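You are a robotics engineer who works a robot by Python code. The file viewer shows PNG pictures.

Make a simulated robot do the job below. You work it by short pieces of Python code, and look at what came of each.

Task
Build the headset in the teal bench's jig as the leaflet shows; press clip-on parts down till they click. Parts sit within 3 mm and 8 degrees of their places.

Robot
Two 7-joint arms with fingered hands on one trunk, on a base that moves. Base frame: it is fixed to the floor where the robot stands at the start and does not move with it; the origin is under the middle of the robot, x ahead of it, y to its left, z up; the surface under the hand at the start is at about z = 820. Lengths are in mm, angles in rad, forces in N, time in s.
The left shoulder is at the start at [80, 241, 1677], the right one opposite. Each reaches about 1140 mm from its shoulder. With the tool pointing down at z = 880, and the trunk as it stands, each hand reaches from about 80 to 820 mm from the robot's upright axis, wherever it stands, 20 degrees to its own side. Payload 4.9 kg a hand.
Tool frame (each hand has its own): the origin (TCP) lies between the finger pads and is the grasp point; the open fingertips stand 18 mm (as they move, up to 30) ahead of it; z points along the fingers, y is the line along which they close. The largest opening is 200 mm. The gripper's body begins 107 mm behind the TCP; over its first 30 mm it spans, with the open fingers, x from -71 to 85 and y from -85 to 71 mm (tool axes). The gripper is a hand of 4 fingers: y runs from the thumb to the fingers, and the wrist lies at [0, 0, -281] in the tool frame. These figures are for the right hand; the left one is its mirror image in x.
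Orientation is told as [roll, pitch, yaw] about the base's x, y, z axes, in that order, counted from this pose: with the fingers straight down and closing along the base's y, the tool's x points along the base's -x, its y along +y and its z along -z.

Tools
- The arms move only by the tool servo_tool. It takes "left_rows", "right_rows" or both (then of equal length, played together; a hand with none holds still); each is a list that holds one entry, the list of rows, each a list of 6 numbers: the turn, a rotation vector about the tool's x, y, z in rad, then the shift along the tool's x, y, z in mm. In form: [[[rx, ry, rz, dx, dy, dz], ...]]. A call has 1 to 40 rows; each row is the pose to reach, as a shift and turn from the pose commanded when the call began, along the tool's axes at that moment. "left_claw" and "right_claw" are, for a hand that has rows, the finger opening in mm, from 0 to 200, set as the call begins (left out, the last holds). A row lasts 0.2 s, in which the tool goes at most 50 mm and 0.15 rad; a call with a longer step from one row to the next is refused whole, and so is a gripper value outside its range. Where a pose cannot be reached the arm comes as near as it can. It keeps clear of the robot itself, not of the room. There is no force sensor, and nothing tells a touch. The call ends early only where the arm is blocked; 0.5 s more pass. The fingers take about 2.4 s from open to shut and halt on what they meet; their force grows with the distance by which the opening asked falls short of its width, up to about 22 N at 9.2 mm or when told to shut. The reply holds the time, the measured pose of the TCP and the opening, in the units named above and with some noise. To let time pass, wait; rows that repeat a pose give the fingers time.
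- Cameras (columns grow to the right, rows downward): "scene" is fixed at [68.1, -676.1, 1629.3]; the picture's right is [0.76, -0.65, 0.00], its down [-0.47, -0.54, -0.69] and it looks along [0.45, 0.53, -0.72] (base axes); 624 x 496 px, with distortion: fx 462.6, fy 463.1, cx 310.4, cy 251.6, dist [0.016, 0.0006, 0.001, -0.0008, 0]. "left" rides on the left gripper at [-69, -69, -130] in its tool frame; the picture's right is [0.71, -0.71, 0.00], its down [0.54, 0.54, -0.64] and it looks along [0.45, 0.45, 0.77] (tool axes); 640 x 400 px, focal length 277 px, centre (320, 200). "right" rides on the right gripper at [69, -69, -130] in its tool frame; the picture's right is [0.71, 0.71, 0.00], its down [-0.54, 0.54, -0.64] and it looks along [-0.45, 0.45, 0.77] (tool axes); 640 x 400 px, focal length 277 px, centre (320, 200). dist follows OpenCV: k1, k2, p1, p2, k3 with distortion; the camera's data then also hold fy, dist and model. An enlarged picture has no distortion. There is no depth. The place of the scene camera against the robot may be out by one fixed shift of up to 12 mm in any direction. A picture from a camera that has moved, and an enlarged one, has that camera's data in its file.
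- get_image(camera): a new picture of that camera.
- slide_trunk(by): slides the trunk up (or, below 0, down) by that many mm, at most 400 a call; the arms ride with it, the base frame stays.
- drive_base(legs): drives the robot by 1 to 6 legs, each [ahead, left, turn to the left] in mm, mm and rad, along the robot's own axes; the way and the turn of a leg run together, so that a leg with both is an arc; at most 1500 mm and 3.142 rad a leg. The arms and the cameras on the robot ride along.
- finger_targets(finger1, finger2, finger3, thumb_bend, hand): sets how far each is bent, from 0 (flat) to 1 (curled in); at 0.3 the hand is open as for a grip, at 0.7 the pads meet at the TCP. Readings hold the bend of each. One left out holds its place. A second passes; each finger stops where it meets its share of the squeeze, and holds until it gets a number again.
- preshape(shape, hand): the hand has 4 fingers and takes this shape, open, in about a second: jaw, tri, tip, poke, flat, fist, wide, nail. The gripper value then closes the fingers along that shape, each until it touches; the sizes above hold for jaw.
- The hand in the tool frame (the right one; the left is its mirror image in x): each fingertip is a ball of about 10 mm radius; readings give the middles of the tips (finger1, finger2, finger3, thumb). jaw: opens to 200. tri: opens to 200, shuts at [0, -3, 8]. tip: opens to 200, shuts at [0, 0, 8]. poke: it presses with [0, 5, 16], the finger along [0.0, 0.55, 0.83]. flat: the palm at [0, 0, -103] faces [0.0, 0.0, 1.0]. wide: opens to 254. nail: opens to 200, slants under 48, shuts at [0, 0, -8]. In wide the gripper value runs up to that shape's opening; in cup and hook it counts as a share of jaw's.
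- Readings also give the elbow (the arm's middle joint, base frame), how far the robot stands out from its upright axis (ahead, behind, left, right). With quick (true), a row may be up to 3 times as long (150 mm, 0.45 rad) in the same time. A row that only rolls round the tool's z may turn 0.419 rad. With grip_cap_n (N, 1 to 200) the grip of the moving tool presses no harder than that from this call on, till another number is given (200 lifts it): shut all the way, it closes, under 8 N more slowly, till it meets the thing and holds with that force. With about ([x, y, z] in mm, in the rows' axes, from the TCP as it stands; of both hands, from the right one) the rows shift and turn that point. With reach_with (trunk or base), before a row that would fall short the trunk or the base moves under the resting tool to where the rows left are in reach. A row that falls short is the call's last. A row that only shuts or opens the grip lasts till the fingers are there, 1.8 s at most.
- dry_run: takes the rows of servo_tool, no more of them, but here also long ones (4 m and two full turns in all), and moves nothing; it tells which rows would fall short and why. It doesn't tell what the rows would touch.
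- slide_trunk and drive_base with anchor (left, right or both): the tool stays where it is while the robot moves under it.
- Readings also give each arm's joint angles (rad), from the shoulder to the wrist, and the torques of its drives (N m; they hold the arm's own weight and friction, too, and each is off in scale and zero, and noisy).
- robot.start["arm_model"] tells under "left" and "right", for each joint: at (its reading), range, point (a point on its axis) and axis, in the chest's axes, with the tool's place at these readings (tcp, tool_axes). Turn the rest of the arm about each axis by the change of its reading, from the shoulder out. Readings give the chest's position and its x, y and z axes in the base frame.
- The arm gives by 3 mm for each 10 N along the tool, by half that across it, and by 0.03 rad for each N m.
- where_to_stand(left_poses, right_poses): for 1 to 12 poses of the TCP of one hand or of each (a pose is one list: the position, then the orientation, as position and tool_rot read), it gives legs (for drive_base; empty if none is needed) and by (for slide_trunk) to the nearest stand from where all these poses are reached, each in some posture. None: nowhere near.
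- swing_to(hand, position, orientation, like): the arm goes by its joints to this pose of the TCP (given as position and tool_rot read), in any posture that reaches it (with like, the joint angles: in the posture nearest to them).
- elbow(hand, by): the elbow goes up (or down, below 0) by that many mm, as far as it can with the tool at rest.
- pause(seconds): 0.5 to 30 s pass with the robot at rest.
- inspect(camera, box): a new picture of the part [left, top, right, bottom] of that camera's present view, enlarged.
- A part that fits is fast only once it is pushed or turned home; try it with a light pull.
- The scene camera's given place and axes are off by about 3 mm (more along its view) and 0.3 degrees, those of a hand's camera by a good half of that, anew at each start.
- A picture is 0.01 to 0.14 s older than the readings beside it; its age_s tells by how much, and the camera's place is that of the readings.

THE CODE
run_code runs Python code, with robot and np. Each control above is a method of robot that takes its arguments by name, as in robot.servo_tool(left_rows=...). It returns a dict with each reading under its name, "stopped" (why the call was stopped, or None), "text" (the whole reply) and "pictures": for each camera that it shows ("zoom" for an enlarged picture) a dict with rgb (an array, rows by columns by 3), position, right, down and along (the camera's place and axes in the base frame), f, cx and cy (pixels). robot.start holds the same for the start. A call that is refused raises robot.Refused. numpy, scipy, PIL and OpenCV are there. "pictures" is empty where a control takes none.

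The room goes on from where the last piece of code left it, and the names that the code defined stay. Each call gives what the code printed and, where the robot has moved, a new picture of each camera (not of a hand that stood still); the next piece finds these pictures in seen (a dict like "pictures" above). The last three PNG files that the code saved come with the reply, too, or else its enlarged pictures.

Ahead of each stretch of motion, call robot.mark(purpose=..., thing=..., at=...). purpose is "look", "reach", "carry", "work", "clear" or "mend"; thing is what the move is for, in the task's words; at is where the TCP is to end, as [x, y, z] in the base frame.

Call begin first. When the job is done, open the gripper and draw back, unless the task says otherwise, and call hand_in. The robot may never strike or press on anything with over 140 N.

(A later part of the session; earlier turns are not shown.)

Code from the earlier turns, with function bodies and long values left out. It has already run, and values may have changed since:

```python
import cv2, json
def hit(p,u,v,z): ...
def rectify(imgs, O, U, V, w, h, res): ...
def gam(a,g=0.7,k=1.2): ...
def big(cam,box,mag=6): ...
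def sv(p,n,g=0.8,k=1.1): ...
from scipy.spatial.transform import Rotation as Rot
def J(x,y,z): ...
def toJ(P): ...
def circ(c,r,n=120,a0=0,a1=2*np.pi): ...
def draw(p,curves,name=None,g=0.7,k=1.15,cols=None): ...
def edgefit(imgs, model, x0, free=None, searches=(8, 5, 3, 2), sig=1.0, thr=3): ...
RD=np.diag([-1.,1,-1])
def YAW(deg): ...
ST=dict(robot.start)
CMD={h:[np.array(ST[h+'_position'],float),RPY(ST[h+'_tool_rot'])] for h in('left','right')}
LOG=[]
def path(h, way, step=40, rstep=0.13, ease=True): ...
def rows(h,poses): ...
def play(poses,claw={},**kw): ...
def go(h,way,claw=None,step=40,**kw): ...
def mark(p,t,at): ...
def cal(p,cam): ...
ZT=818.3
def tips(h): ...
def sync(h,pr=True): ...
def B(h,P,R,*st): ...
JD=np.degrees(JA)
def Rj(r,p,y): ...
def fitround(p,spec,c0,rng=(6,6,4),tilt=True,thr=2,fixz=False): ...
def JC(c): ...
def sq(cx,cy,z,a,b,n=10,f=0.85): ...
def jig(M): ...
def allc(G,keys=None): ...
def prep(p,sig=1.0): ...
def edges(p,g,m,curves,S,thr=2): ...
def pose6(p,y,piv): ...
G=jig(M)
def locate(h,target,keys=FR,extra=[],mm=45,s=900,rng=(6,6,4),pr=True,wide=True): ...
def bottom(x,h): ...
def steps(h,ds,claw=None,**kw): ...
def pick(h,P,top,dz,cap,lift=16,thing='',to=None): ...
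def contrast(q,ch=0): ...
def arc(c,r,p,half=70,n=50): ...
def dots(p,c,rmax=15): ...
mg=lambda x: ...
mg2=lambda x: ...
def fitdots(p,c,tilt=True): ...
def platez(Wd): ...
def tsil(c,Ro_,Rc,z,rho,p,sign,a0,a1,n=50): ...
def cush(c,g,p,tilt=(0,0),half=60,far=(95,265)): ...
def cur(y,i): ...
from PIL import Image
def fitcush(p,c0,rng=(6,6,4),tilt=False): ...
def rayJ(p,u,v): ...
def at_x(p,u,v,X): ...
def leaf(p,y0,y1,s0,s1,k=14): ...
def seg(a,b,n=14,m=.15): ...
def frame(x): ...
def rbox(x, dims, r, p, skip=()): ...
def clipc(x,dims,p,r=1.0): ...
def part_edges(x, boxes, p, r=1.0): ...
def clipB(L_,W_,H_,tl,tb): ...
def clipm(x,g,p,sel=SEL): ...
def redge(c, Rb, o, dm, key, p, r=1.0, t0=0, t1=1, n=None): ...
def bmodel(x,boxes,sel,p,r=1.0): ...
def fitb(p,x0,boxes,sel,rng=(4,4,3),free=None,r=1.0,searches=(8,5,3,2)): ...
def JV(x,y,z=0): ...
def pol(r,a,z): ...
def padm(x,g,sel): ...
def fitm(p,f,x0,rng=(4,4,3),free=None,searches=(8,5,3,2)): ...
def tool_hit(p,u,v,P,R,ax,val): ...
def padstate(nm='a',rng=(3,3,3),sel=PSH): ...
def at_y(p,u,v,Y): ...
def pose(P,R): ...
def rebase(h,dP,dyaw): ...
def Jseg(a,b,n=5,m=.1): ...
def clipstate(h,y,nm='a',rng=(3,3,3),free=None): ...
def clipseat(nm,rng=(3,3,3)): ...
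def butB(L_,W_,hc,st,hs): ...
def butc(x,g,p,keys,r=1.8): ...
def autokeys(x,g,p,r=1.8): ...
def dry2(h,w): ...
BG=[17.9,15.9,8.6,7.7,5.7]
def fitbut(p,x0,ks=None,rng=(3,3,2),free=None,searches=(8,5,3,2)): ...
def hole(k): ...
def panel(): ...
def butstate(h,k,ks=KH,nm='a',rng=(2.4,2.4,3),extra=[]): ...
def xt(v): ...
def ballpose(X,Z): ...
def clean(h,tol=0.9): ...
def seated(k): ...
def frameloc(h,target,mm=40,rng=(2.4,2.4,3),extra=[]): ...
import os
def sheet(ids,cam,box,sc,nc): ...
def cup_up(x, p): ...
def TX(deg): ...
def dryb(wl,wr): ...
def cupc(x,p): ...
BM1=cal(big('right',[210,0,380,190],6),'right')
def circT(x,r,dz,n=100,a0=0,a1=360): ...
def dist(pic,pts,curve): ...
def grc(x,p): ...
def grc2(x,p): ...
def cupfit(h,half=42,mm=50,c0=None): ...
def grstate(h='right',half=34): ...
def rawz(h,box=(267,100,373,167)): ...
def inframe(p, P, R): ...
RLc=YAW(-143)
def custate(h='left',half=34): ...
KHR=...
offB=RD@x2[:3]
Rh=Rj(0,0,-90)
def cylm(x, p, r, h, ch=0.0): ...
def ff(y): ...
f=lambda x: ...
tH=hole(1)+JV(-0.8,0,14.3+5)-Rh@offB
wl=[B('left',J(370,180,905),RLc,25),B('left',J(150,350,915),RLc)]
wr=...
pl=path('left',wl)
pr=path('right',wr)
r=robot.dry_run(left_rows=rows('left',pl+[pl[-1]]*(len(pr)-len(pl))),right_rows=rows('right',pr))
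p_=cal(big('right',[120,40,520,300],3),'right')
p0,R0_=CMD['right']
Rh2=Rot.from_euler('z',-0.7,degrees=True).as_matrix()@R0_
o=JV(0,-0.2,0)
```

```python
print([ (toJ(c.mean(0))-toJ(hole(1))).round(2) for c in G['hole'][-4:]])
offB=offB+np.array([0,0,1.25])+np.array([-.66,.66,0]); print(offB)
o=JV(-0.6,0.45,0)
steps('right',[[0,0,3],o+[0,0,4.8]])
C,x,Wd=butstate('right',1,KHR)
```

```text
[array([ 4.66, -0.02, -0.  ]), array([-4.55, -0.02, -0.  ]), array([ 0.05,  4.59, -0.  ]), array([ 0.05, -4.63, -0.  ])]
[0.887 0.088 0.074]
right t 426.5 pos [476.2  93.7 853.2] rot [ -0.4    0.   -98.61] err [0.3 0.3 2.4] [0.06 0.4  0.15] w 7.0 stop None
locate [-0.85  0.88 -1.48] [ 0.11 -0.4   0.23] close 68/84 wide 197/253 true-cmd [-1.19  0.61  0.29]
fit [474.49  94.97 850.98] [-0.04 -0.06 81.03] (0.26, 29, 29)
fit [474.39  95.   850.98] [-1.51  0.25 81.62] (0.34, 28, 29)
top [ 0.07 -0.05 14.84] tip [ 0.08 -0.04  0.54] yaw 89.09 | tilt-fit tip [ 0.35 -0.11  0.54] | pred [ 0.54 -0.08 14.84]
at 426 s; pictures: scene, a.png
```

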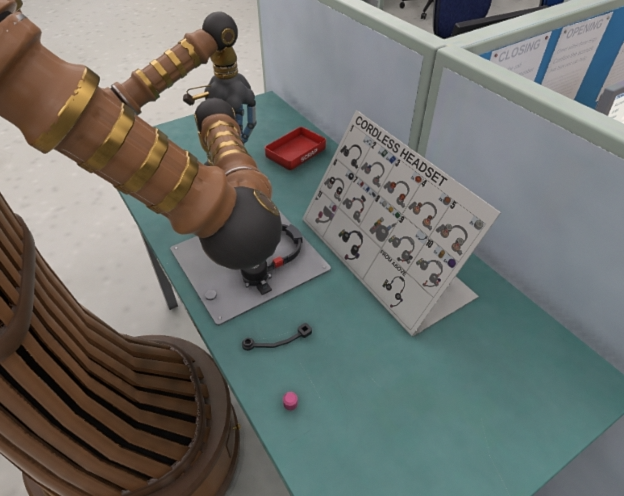

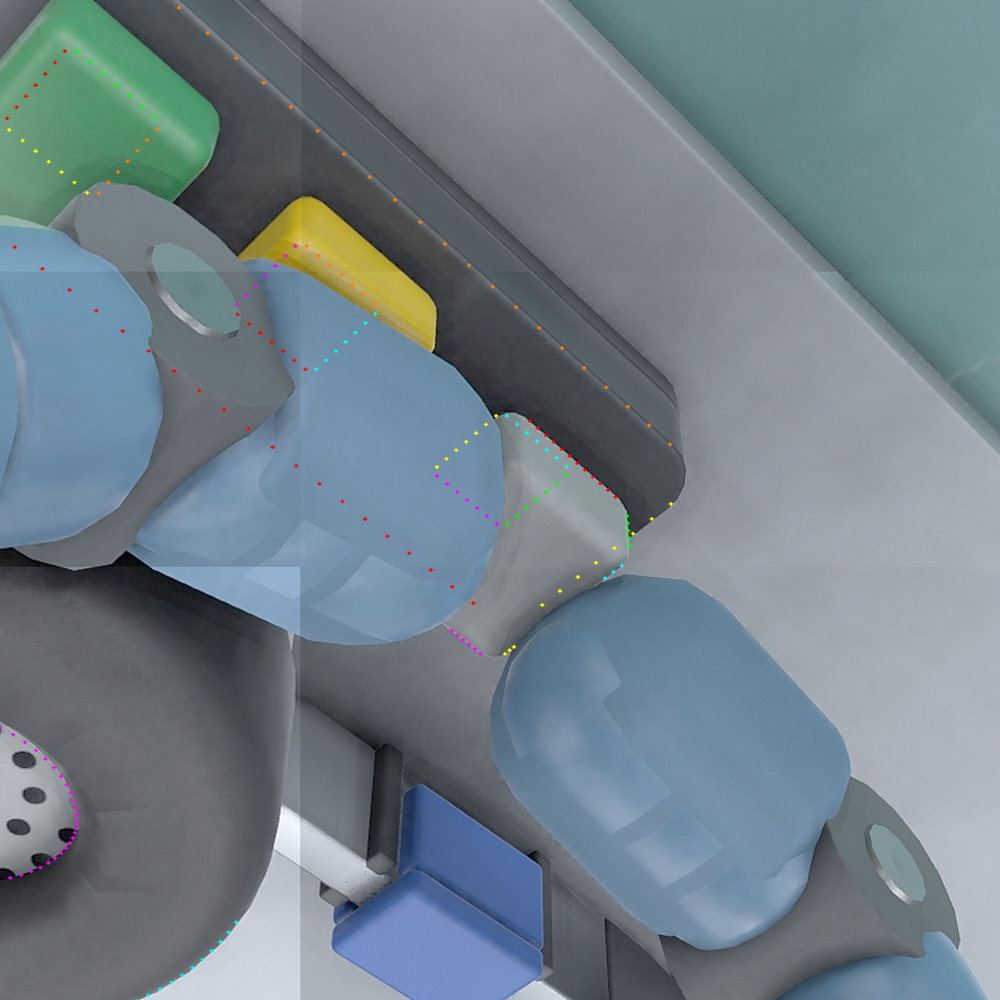

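```python
o=JV(-0.15,0,0)
steps('right',[o+[0,0,-1.6],o+[0,0,-3.2]]); tips('right')
C,x,Wd=butstate('right',1,KHR); print(ST['right_joint torques'],LOG[-2]['right_joint torques'])
```

```text
right t 427.1 pos [474.8  94.2 848.9] rot [ -0.4    0.   -98.61] err [-1.   0.8  1.3] [0.06 0.4  0.15] w 6.5 stop None
right w 6.5 [[121.4, -0.2, 4.7], [-0.5, 13.6, -7.8], [-120.7, -0.7, 4.0], [0.2, -13.1, -7.2]] [0.22, 0.73, 0.22, 0.63]
locate [-1.2   1.12 -1.02] [-0.17 -0.45  0.41] close 72/90 wide 180/237 true-cmd [-1.57  0.56  0.13]
fit [474.04  94.93 847.62] [ 0.01  0.09 82.31] (0.26, 27, 29)
fit [474.3   95.04 847.62] [ 2.52  1.99 81.45] (0.19, 26, 28)
top [-0.37 -0.16 11.48] tip [-0.37 -0.18 -2.82] yaw 90.36 | tilt-fit tip [-0.76 -0.5  -2.8 ] | pred [ 0.02 -0.19 11.48]
[-2.15, 17.5, 11.17, 11.96, 0.53, 0.22, -0.47] [-2.9, 17.07, 11.16, 11.66, 0.66, -0.21, -0.48]
at 427 s; pictures: scene, a.png
```

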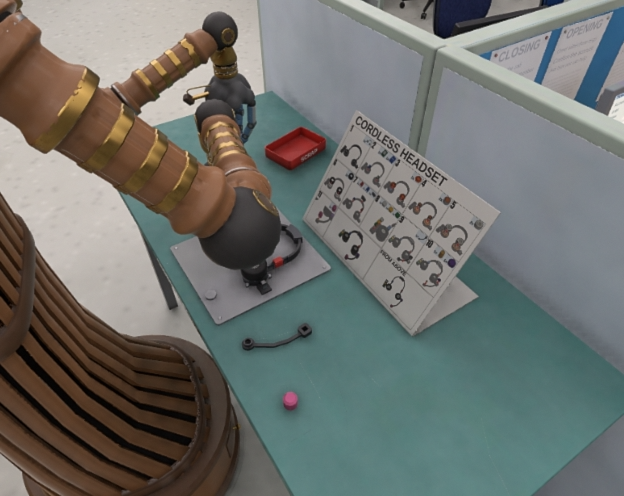

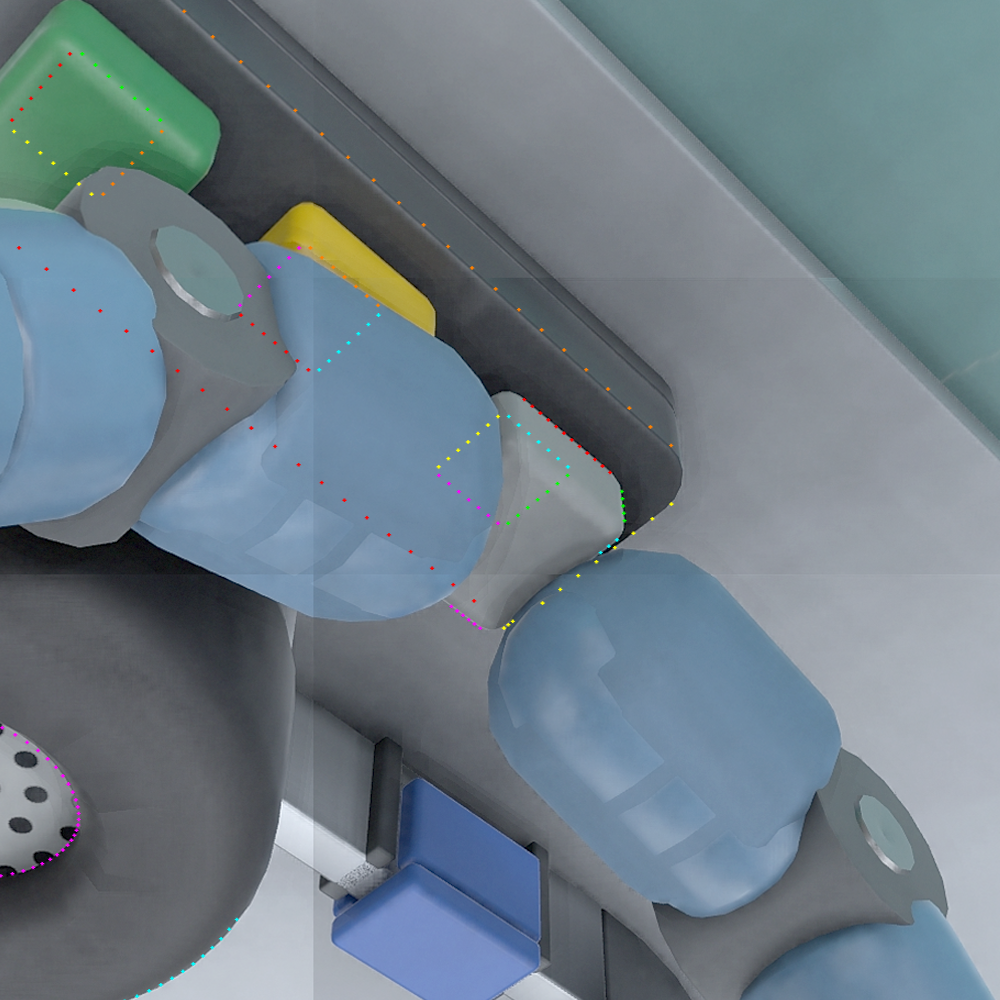

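```python
p0,R0_=CMD['right']; RZ=lambda a:Rot.from_euler('z',a,degrees=True).as_matrix()
ps_=[(p0+JV(*o),RZ(a)@R0_) for o,a in [((0,0.4,0.6),3),((0,3,1.8),8),((3,12,6),8),((14,12,9),6),((22.5,3,8.5),2)]]
r=robot.dry_run(right_rows=rows('right',ps_)); print(r['text'][:120])
mark('work','grey button',ps_[-1][0])
play({'right':ps_},{'right':26}); tips('right')
C,Pn,Rn,Wd=frameloc('right',hole(1)+[0,0,8])
ks=autokeys(seated(1),BG,C); draw(C,butc(seated(1),BG,C,ks)+butc(seated(0),BG,C,autokeys(seated(0),BG,C)),'a',.7)
tb_=Pn+Rn@np.array(ST['right_fingertips'][3]); print('thumb',toJ(tb_)-toJ(hole(1)),'idle',toJ(Pn+Rn@np.array(ST['right_fingertips'][2])))
```

```text
every row is in reach
right fingertips at the last pose, as now bent (base frame): [[512.0, 214.0, 853.0], [512.0, 92.0,
right t 428.5 pos [498.9  93.2 857.1] rot [ -0.4   -0.17 -96.54] err [ 0.4 -0.   1. ] [-0.12  0.42  0.21] w 25.8 stop None
right w 25.8 [[145.2, -0.2, -11.5], [0.1, 22.7, -8.1], [-144.9, -0.3, -12.2], [0.2, -22.9, -7.8]] [0.0, 0.71, 0.0, 0.6]
locate [-1.63  1.8  -1.86] [ 0.06 -0.1   0.37] close 48/64 wide 203/234 true-cmd [-1.66  0.58 -0.11]
thumb [-0.515  1.467 27.749] idle [ 35.496 -36.467 868.589]
at 428 s; pictures: scene, right, a.png
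```

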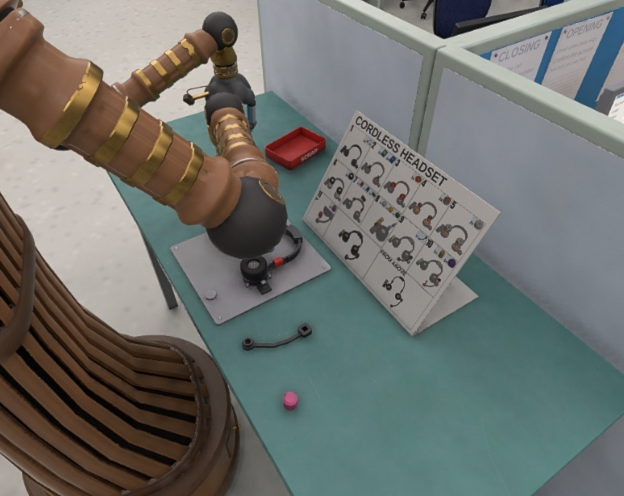

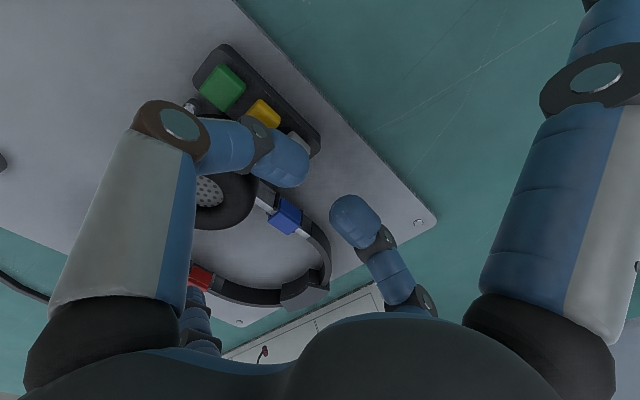

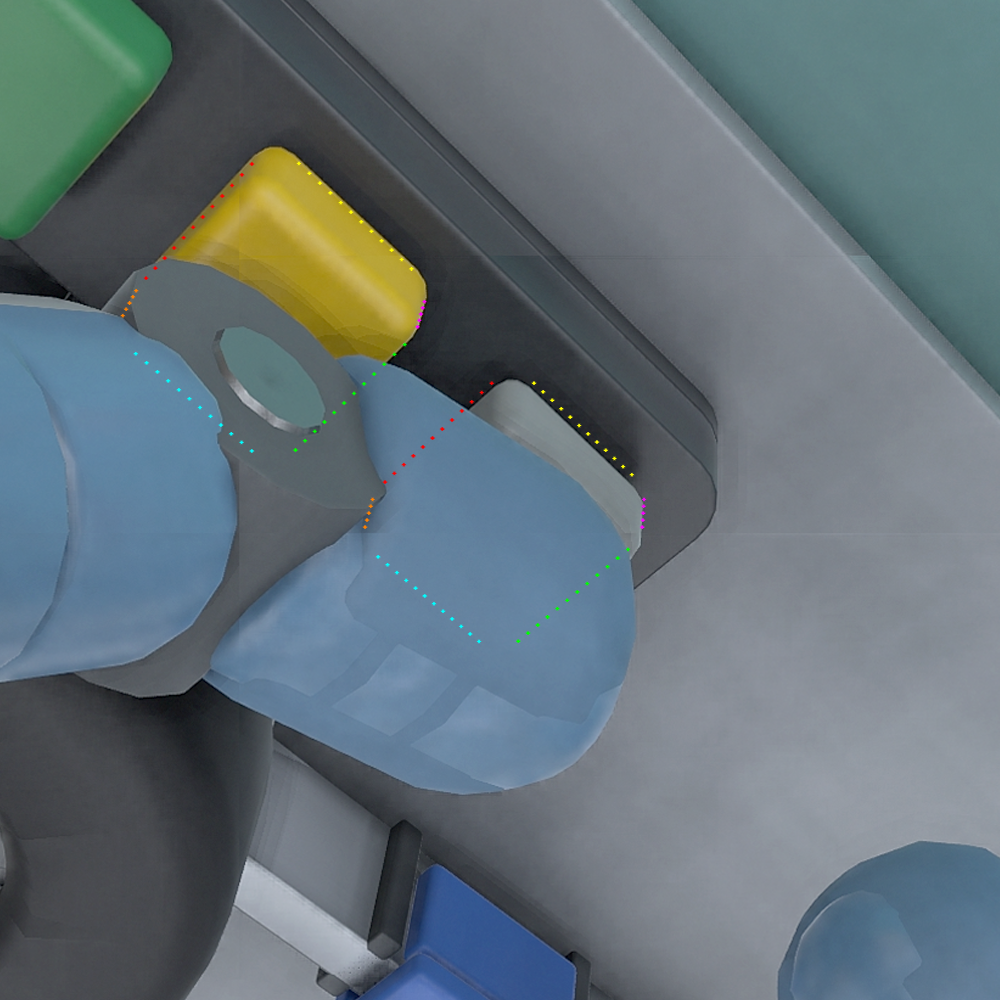

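```python
o=JV(-1.5,-0.5,0); tq0=ST['right_joint torques']
steps('right',[o+[0,0,-5],o+[0,0,-9],o+[0,0,-12.5],o+[0,0,-15.5]]); tips('right'); print(tq0,ST['right_joint torques'])
C,Pn,Rn,Wd=frameloc('right',hole(1)+[0,0,8])
draw(C,butc(seated(1),BG,C,autokeys(seated(1),BG,C))+butc(seated(0),BG,C,autokeys(seated(0),BG,C)),'a',.7)
tb_=Pn+Rn@np.array(ST['right_fingertips'][3]); print('thumb',toJ(tb_)-toJ(hole(1)),'idle',toJ(Pn+Rn@np.array(ST['right_fingertips'][2])))
```

```text
right t 429.8 pos [494.5  95.5 846. ] rot [ -0.69  -0.06 -96.49] err [-2.4  2.5  5.4] [0.02 0.69 0.27] w 27.9 stop None
right w 27.9 [[145.8, 0.0, -12.5], [0.1, 22.7, -8.1], [-145.7, 0.0, -12.4], [-0.3, -21.3, -11.3]] [0.0, 0.71, 0.0, 0.6]
[-3.5, 19.61, 12.06, 12.52, 0.45, 0.03, -0.45] [-2.2, 18.54, 10.41, 8.29, -0.22, 0.65, -0.47]
locate [-3.07  0.87 -0.61] [-0.03 -0.18  0.57] close 49/69 wide 178/229 true-cmd [-3.51  2.05  4.48]
thumb [-2.366  1.54  20.4  ] idle [ 33.53  -36.529 857.762]
at 430 s; pictures: scene, right, a.png
```

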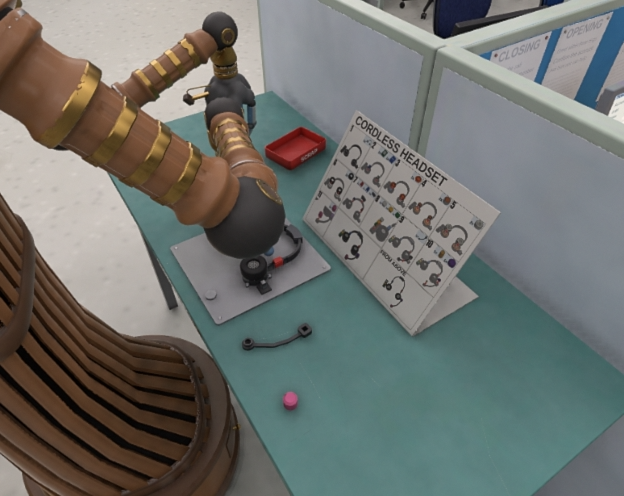

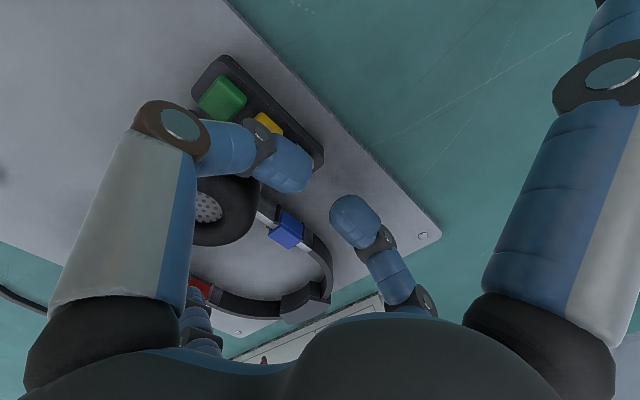

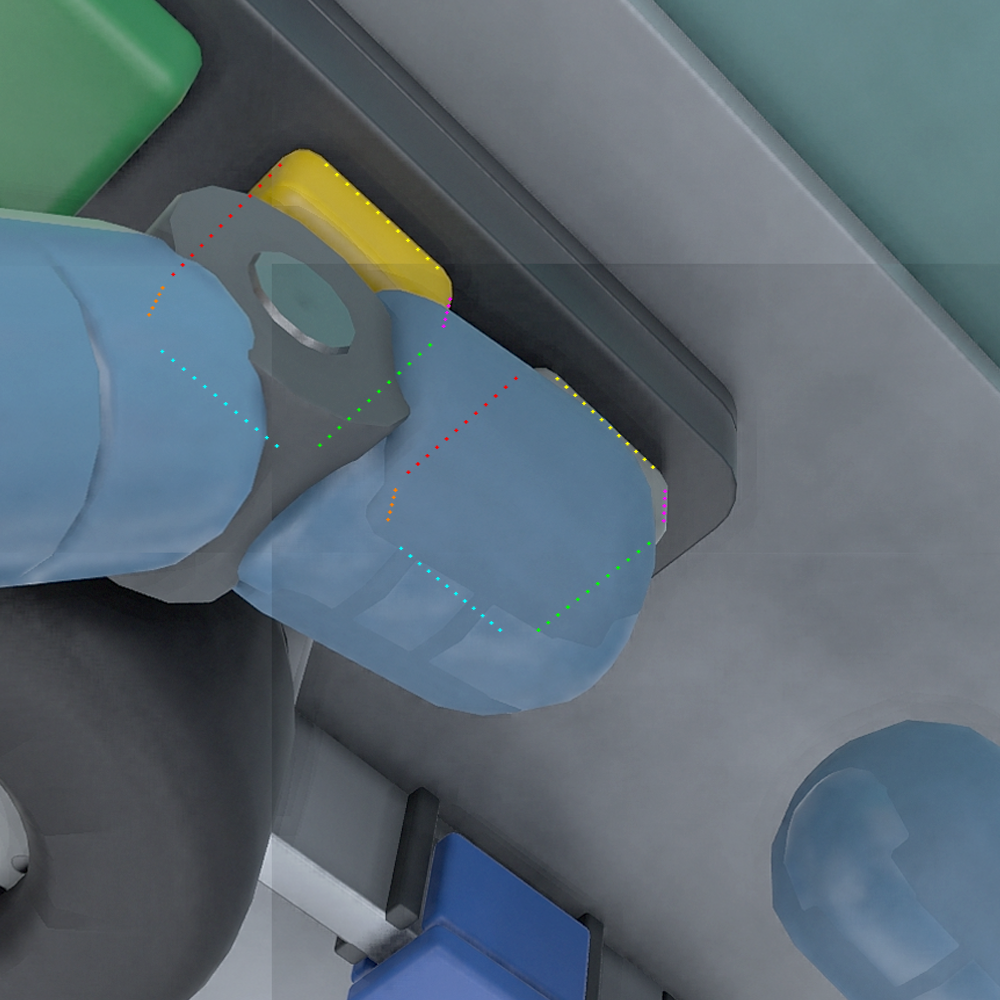

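```python
steps('right',[[0,0,-3.5]]); tips('right'); print(ST['right_joint torques'])
mark('clear','grey button',CMD['right'][0]+JV(6,0,58))
steps('right',[[0,0,8],JV(1,0,20),JV(4,0,40),JV(6,0,58)])
C,Pn,Rn,Wd=frameloc('right',hole(0)+[0,0,8],mm=48)
cs=[]
for k in(-1,0,1):
    ks=autokeys(seated(k),BG,C); x,c_=fitbut(C,seated(k),ks,rng=None,free=[0,1,5]); print(k,(toJ(x[:3])-toJ(seated(k)[:3])).round(2),round(np.degrees(x[5])-JD,1)); cs+=butc(seated(k),BG,C,ks)
draw(C,cs,'a',.7)
```

```text
right t 430.5 pos [494.2  95.6 845.7] rot [ -0.97   0.   -96.37] err [-2.7  2.6  8.6] [0.11 0.97 0.38] w 27.8 stop None
right w 27.8 [[145.8, 0.0, -12.5], [0.1, 22.7, -8.1], [-145.7, 0.0, -12.4], [0.1, -20.0, -10.8]] [0.0, 0.71, 0.0, 0.6]
[-2.72, 17.38, 8.11, 4.37, -0.68, 0.67, -0.54]
right t 431.8 pos [501.8  93.5 896. ] rot [ -0.17  -0.23 -96.66] err [-1.1  1.4  0.9] [-0.21  0.2   0.1 ] w 26.8 stop None
locate [-0.36 -2.33 -4.19] [-0.6  -0.33  0.01] close 42/50 wide 169/217 true-cmd [ 0.18 -1.59 -3.29]
fit [427.68 101.45 844.74] [ 0.   0.  82.4] (0.23, 46, 54)
-1 [ 0.81 -0.19  0.  ] 90.5
fit [451.07  97.29 844.74] [ 0.    0.   83.07] (0.48, 55, 58)
0 [ 0.56 -1.04  0.  ] 91.1
fit [474.66  93.99 844.74] [ 0.    0.   81.91] (0.37, 47, 58)
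1 [ 0.38 -1.    0.  ] 90.0
at 432 s; pictures: scene, right, a.png
```

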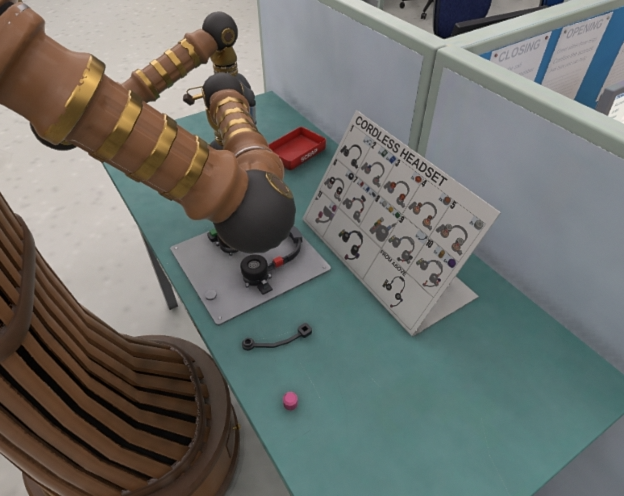

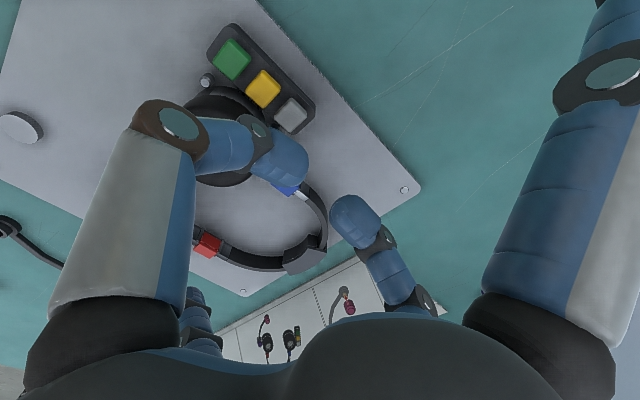

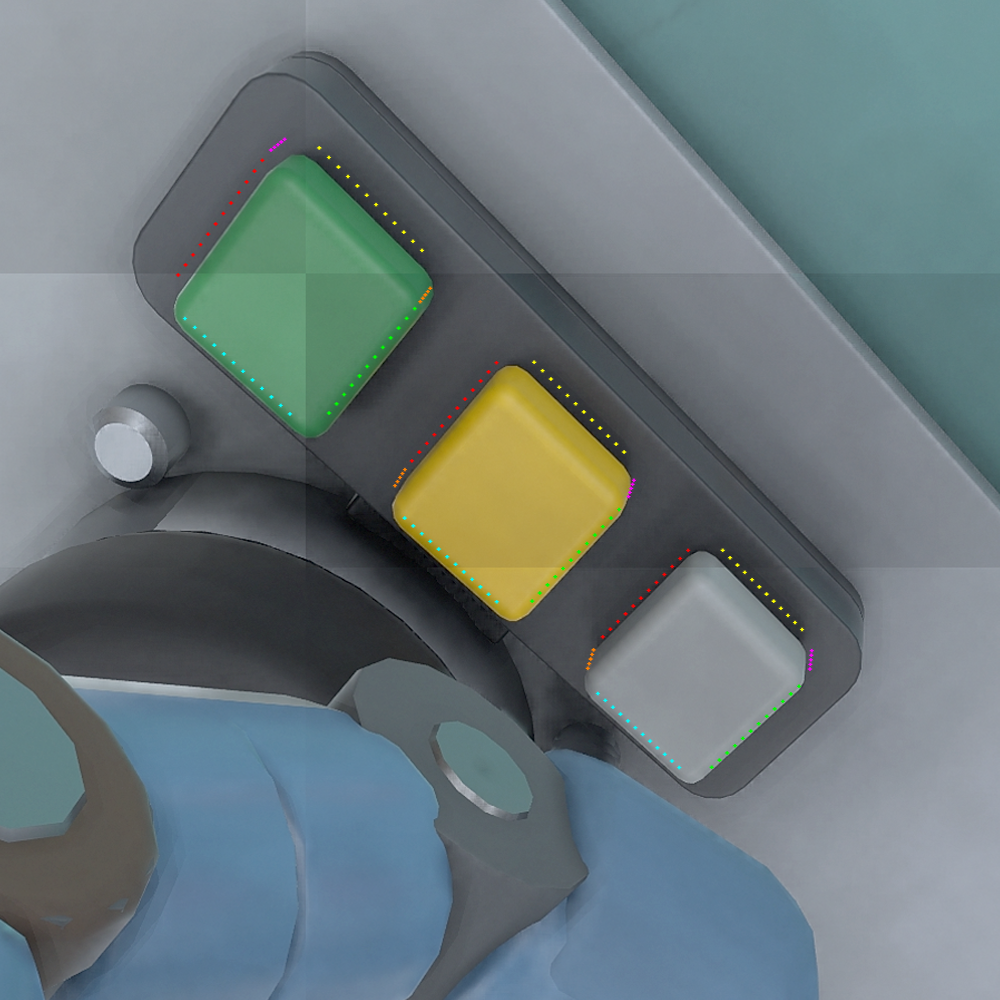

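```python
def H_(p,u,v,z): return hit(p,u,v,z)
zt=ZT+11
hc=[H_(BM1,*q,zt) for q in [(136,938),(227,957),(222,1029),(132,1011)]]
hub=np.mean(hc,0); print('hub',hub,toJ(hub),[np.linalg.norm(hc[i]-hc[(i+1)%4]).round(2) for i in range(4)],[np.degrees(np.arctan2(*(hc[(i+1)%4]-hc[i])[1::-1])).round(1) for i in range(4)])
mic=H_(BM1,786,114,ZT+11.5); print('mic',mic,np.linalg.norm((mic-hub)[:2]),np.degrees(np.arctan2(*(mic-hub)[1::-1])))
k2=H_(BM1,360,425,ZT+5); a2=H_(BM1,285,572,ZT+5); a3=H_(BM1,660,176,ZT+5); print(k2,a2,a3)
print('seg2 dir',np.degrees(np.arctan2(*(k2-a2)[1::-1])),'seg3',np.degrees(np.arctan2(*(a3-k2)[1::-1])))
post=J(-15,-104.3,0); disc=J(-123.3,-58.3,0); print('seat',np.linalg.norm(disc-post),np.degrees(np.arctan2(*(disc-post)[1::-1])))
fs=sorted([f for f in os.listdir('pics') if f.endswith('.json')],key=lambda s:int(s.split('_')[0]))
L_=[f for f in fs if 'left' in f and int(f.split('_')[0])>2400]
def load(f,cam):
    j=json.load(open('pics/'+f)); j={k:(np.array(v) if isinstance(v,list) else v) for k,v in j.items()}; j['rgb']=np.array(Image.open('pics/'+f[:-5]+'.png').convert('RGB')); return cal(j,cam)
print([(f,np.round(json.load(open('pics/'+f))['position'])[2]) for f in L_][:60])
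```

```text
hub [ 418.982 -251.199  829.3  ] [   2.618 -244.185  829.3  ] [np.float64(11.24), np.float64(11.17), np.float64(11.48), np.float64(11.19)] [np.float64(88.0), np.float64(-0.5), np.float64(-91.8), np.float64(178.3)]
mic [ 311.994 -200.079  829.8  ] 118.57429932700634 154.46103357918085
[ 348.83  -236.038  823.3  ] [ 365.931 -242.636  823.3  ] [ 320.123 -210.046  823.3  ]
seg2 dir 158.90235804848004 seg3 137.8421334173104
seat 117.66431064685676 148.93146489245848
[('2404_left.json', np.float64(1052.0)), ('2430_left.json', np.float64(1052.0)), ('2451_left.json', np.float64(1052.0)), ('2480_left.json', np.float64(1052.0)), ('2482_left.json', np.float64(1020.0)), ('2483_left.json', np.float64(1020.0)), ('2484_left.json', np.float64(1020.0)), ('2500_left.json', np.float64(1020.0)), ('2501_left.json', np.float64(1020.0)), ('2502_left.json', np.float64(1020.0)), ('2503_left.json', np.float64(1020.0)), ('2520_left.json', np.float64(1005.0)), ('2521_left.json', np.float64(1005.0)), ('2522_left.json', np.float64(1005.0)), ('2523_left.json', np.float64(1005.0)), ('2524_left.json', np.float64(1005.0)), ('2540_left.json', np.float64(1005.0)), ('2562_left.json', np.float64(1052.0)), ('2600_left.json', np.float64(1052.0)), ('2620_left.json', np.float64(1052.0)), ('2640_left.json', np.float64(1052.0)), ('2662_left.json', np.float64(1052.0)), ('2675_left.json', np.float64(1052.0)), ('2679_left.json', np.float64(1052.0)), ('2680_left.json', np.float64(1052.0)), ('2683_left.json', np.float64(1052.0)), ('2690_left.json', np.float64(1052.0)), ('2699_left.json', np.float64(1057.0)), ('2700_left.json', np.float64(1057.0)), ('2701_left.json', np.float64(1057.0)), ('2708_left.json', np.float64(1057.0)), ('2711_left.json', np.float64(1057.0)), ('2712_left.json', np.float64(1057.0)), ('2713_left.json',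 np.float64(1057.0)), ('2720_left.json', np.float64(1057.0)), ('2723_left.json', np.float64(1026.0)), ('2724_left.json', np.float64(1026.0)), ('2725_left.json', np.float64(1026.0)), ('2741_left.json', np.float64(1026.0)), ('2743_left.json', np.float64(998.0)), ('2744_left.json', np.float64(998.0)), ('2745_left.json', np.float64(998.0)), ('2761_left.json', np.float64(998.0)), ('2763_left.json', np.float64(998.0)), ('2764_left.json', np.float64(998.0)), ('2765_left.json', np.float64(998.0)), ('2782_left.json', np.float64(998.0)), ('2785_left.json', np.float64(1000.0)), ('2786_left.json', np.float64(1000.0)), ('2787_left.json', np.float64(1000.0)), ('2803_left.json', np.float64(1000.0)), ('2809_left.json', np.float64(1024.0)), ('2810_left.json', np.float64(1024.0)), ('2811_left.json', np.float64(1024.0)), ('2818_left.json', np.float64(1024.0)), ('2822_left.json', np.float64(1024.0)), ('2830_left.json', np.float64(1023.0)), ('2837_left.json', np.float64(1023.0)), ('2845_left.json', np.float64(1023.0)), ('2849_left.json', np.float64(1023.0))]
at 432 s; pictures: none, as the robot has not moved
```

```python
pb=load('2482_left.json','left')
O=J(-125,-165,ZT+5); im=rectify([pb],O,JV(1,0,0),JV(0,-1,0),150,100,7)
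im2=rectify([BM1],O,JV(1,0,0),JV(0,-1,0),150,100,7)
im=gam(np.vstack([im,im2]),.6,1.1).copy()
for i in range(0,151,10):
    cv2.line(im,(i*7,0),(i*7,8),(255,255,0),1); cv2.putText(im,str(i-125),(i*7-10,22),cv2.FONT_HERSHEY_SIMPLEX,.4,(255,255,0),1)
for j in range(0,100,10): cv2.putText(im,str(-165-j),(0,j*7+4),cv2.FONT_HERSHEY_SIMPLEX,.4,(255,255,0),1)
Image.fromarray(im).save('a.png')
```

```text
at 432 s; pictures: a.png
```

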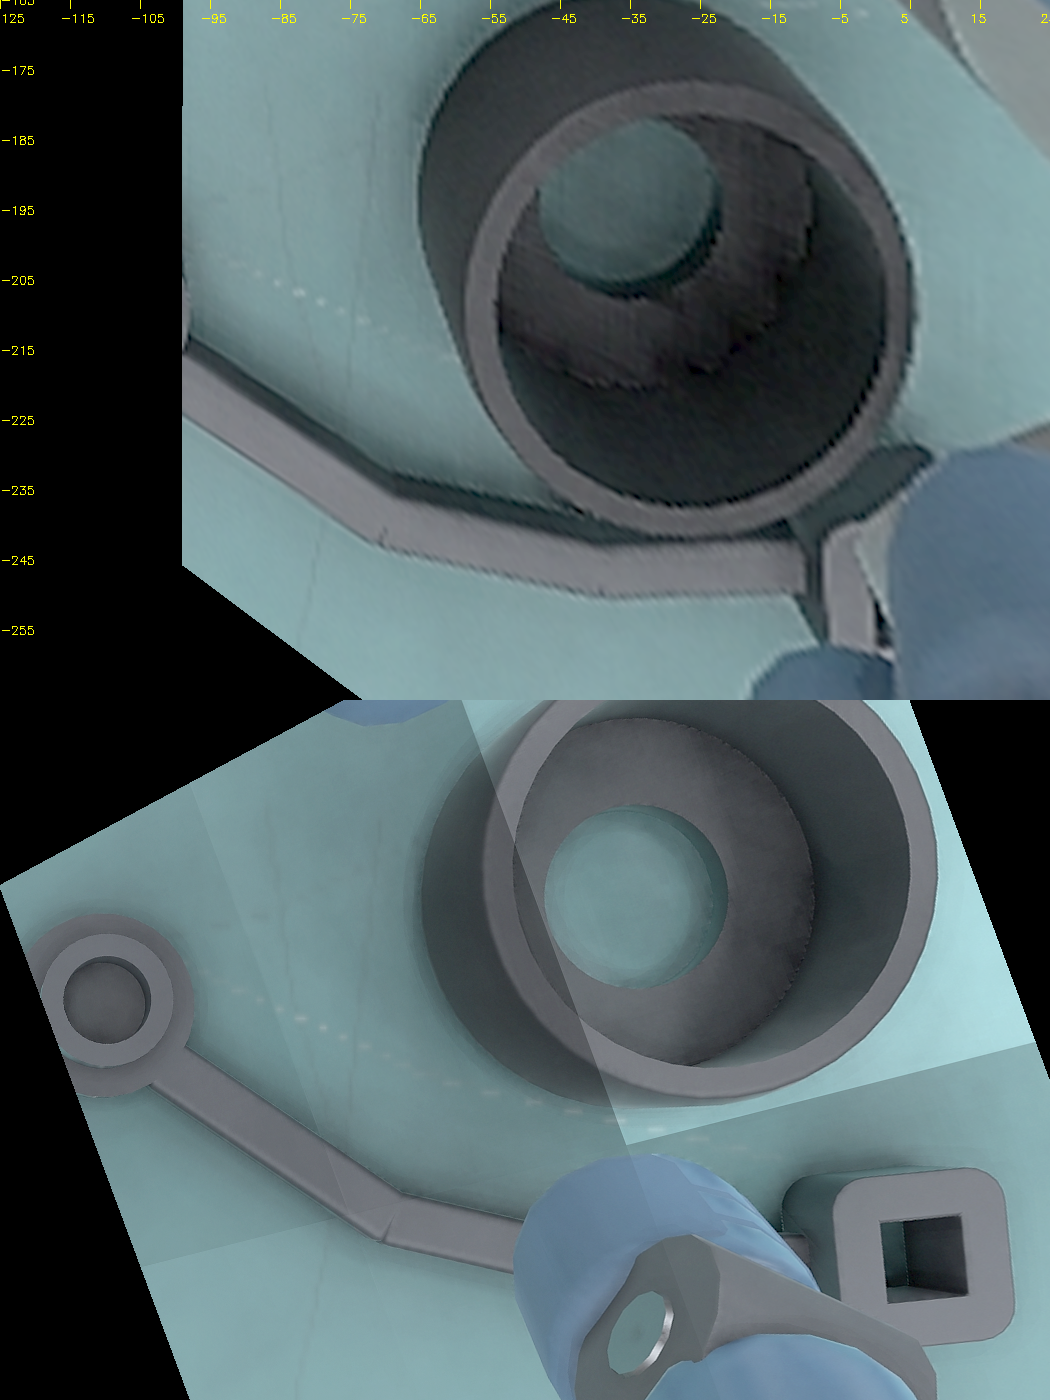

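```python
gb=np.array([357.7,-239.4,ZT]); Rbm=YAW(-21.1)
w=[B('right',[450,-30,900],YAW(-70)),B('right',gb+[14,28,72],YAW(-27)),B('right',gb+[0,0,48],Rbm,22),B('right',gb+[0,0,28],Rbm,12)]
dry2('right',w+[B('right',gb+[0,0,3],Rbm),B('right',J(-78,-94,860),Rj(0,0,-19)),B('right',J(-78,-94,835),Rj(0,0,-19)),B('right',J(-60,-104,890),Rj(0,0,-60)),B('right',J(-15,-107,843),Rj(0,0,-106))])
mark('reach','boom',gb+[0,0,28])
go('right',w,claw=16); tips('right')
P,R=sync('right'); PB2=P.copy()
BM2=cal(big('right',[170,20,470,290],5),'right'); sv(BM2,'a',.6)
```

```text
every row is in reach
right fingertips at the last pose, as now bent (base frame): [[480.0, 21.0, 857.0], [442.0, -122.0, 853.0], [361.0, -246.0, 858.0], [400.0, -103.0, 853.0]]
right t 435.7 pos [ 358.1 -238.1  847.5] rot [ -0.06   0.29 -21.37] err [-0.1  1.6  0.7] [ 0.05  0.29 -0.27] w 15.8 stop None
right w 15.8 [[145.8, 0.0, -12.5], [-0.1, 18.2, -8.2], [-145.7, 0.0, -12.4], [0.5, -18.0, -8.5]] [0.0, 0.72, 0.0, 0.61]
right now [ 359.03 -238.65  847.26] [ -0.01   0.36 -21.22] off [0.83 1.05 0.46] [ 0.12  0.34 -0.12] 0
at 436 s; pictures: scene, right, a.png
```

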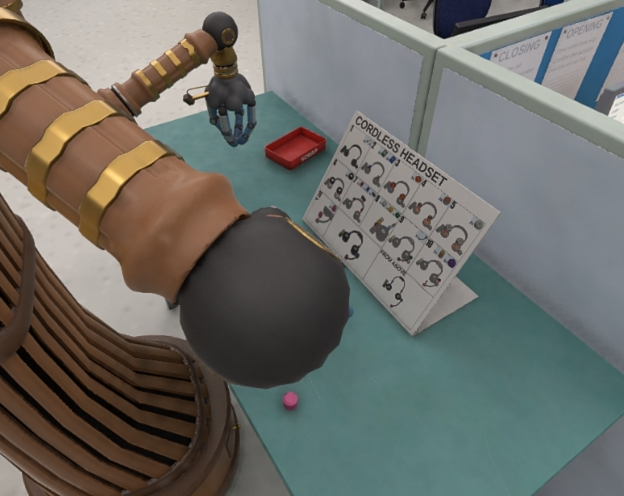

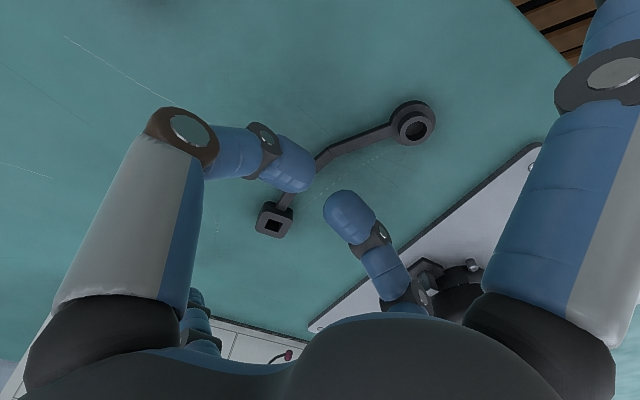

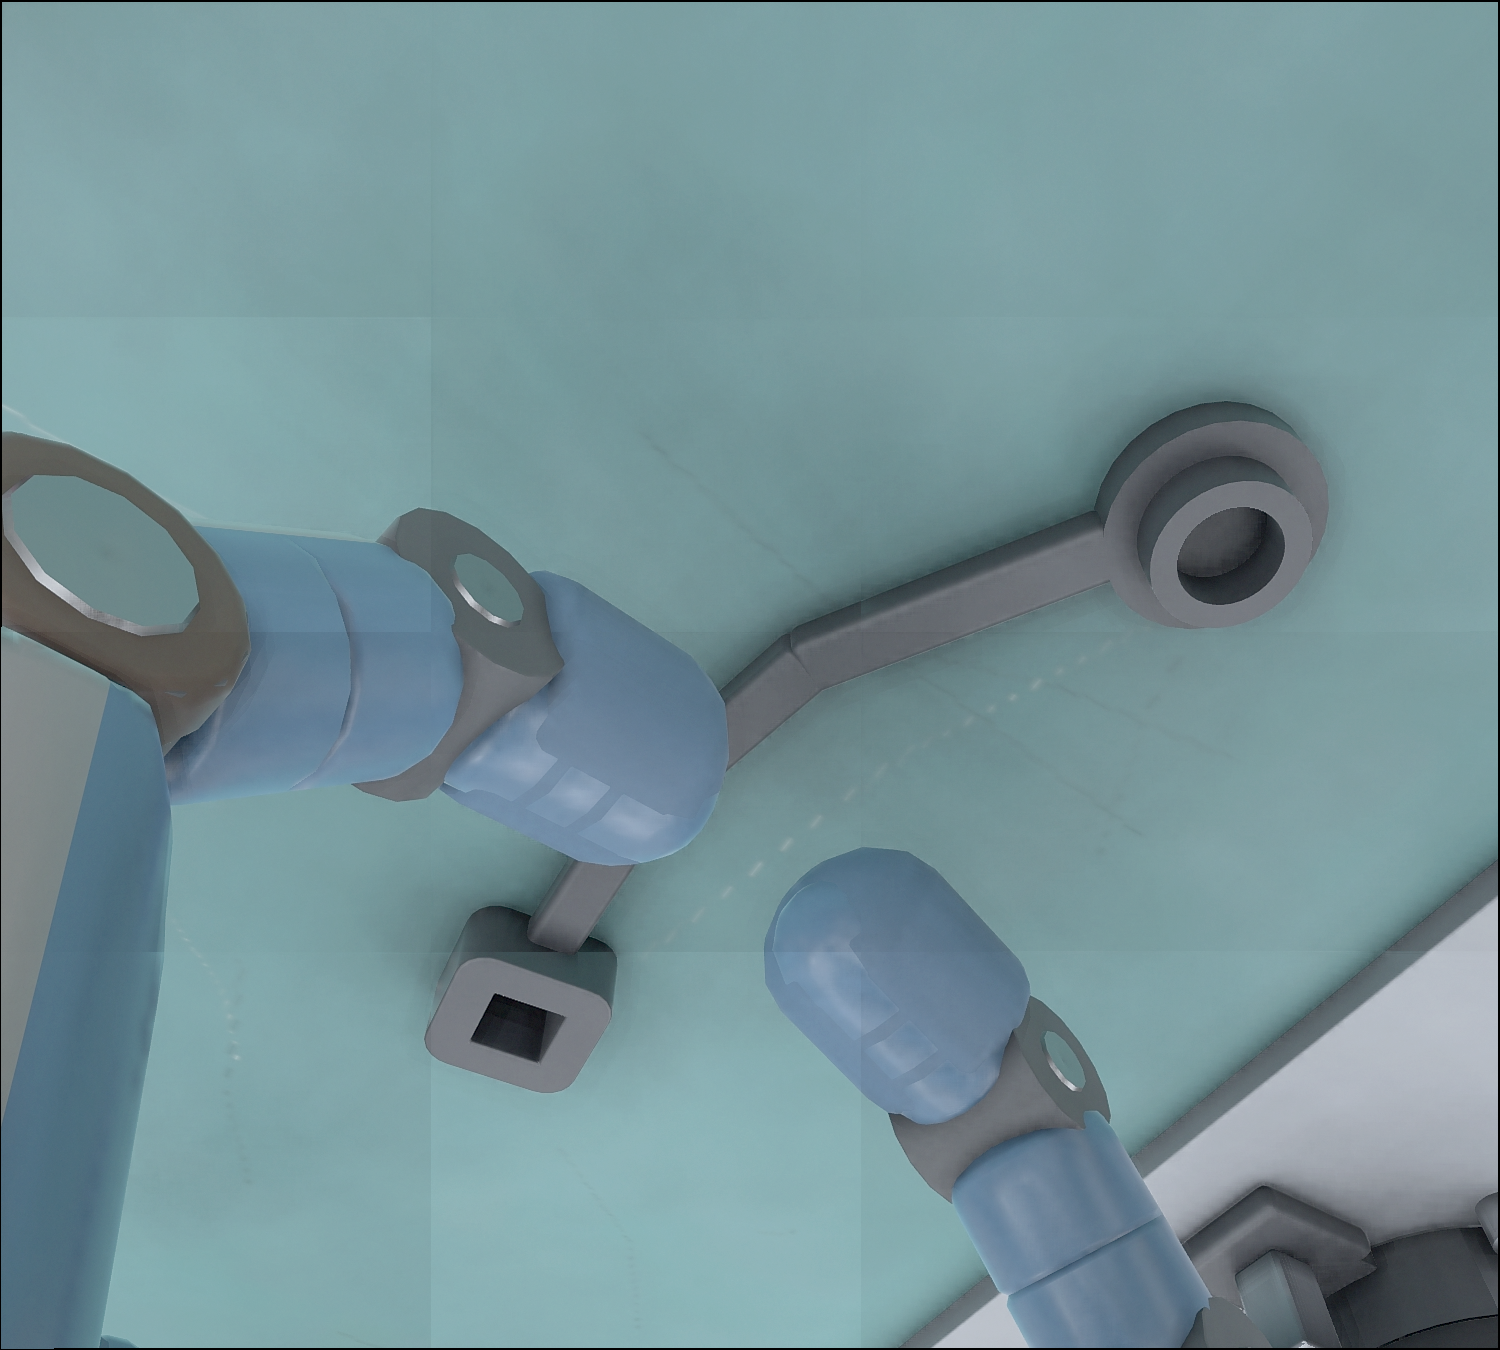

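```python
def boomc(x,g,p,parts='hHmMdb'):
    c,Rb=frame(x); hh,ho,hw,mx,my,mh,ri,ro,rd,dh=g; out=[]; T_=lambda a:c+np.array(a)@Rb.T
    cam=Rb.T@(p['position']-c); az=np.arctan2(cam[1]-my,cam[0]-mx)
    for s in(1,-1):
        if 'h' in parts: out+=[T_(seg((s*ho,-ho,hh),(s*ho,ho,hh),10,.12)),T_(seg((-ho,s*ho,hh),(ho,s*ho,hh),10,.12))]
        if 'H' in parts: out+=[T_(seg((s*hw,-7,hh),(s*hw,7,hh),10,0)),T_(seg((-7,s*hw,hh),(7,s*hw,hh),10,0))]
    if 'm' in parts: out+=[T_(circ((mx,my,mh),ri,40)),T_(circ((mx,my,mh),ro,50))]
    if 'd' in parts: out+=[T_(circ((mx,my,dh),rd,24,az-.9,az+.9))]
    if 'b' in parts: out+=[T_(circ((mx,my,0),rd,24,az-.8,az+.8))]
    return out
hubw=np.mean([hit(BM2,*q,ZT+11) for q in [(494,993),(567,1016),(541,1062),(471,1038)]],0); micw=hit(BM2,1231,555,ZT+11.5); print(hubw,micw)
ya=np.radians(-1.6); m_=Rot.from_euler('z',-ya).apply(micw-hubw); print(m_)
g0=[11,5.6,12,m_[0],m_[1],11.5,5.95,9,12.9,6]
f=lambda y:boomc(np.r_[y[:2],ZT,0,0,y[2]],y[3:],BM2)
y,e=edgefit([BM2],f,np.r_[hubw[:2],ya,g0],free=[0,1,2,4,5,6,7,8,9,10,11,12],thr=1,searches=(6,4,3,2)); print(y[:2],np.degrees(y[2]),y[3:].round(2),e)
draw(BM2,f(y),'a',.6)
hb=hit(BM2,497,906,ZT); print('hub bottom corner',Rot.from_euler('z',-y[2]).apply(hb-np.r_[y[:2],ZT]))
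for nm_,q,z_ in[('outer kink bottom',(790,630),0),('inner kink top',(822,688),5),('seg2 outer bottom',(722,691),0),('seg2 inner top',(728,769),5),('seg3 ob',(1096,511),0),('seg3 it',(1110,581),5)]: print(nm_,hit(BM2,*q,ZT+z_)-PB2)
```

```text
[ 419.298 -249.672  829.3  ] [ 312.721 -198.24   829.8  ]
[-107.972   48.436    0.5  ]
[ 419.585 -249.701] -2.726333659032691 [  11.      5.61   11.94 -109.34   45.66   12.96    6.      9.04   13.09    6.03] (0.21, 213, 218)
hub bottom corner [-12.065  -9.234   0.   ]
outer kink bottom [-11.534   0.95  -28.957]
inner kink top [ -8.056   6.953 -23.957]
seg2 outer bottom [  0.317  -3.491 -28.957]
seg2 inner top [  8.311   0.862 -23.957]
seg3 ob [-41.137  28.126 -28.957]
seg3 it [-35.689  32.505 -23.957]
at 436 s; pictures: a.png
```

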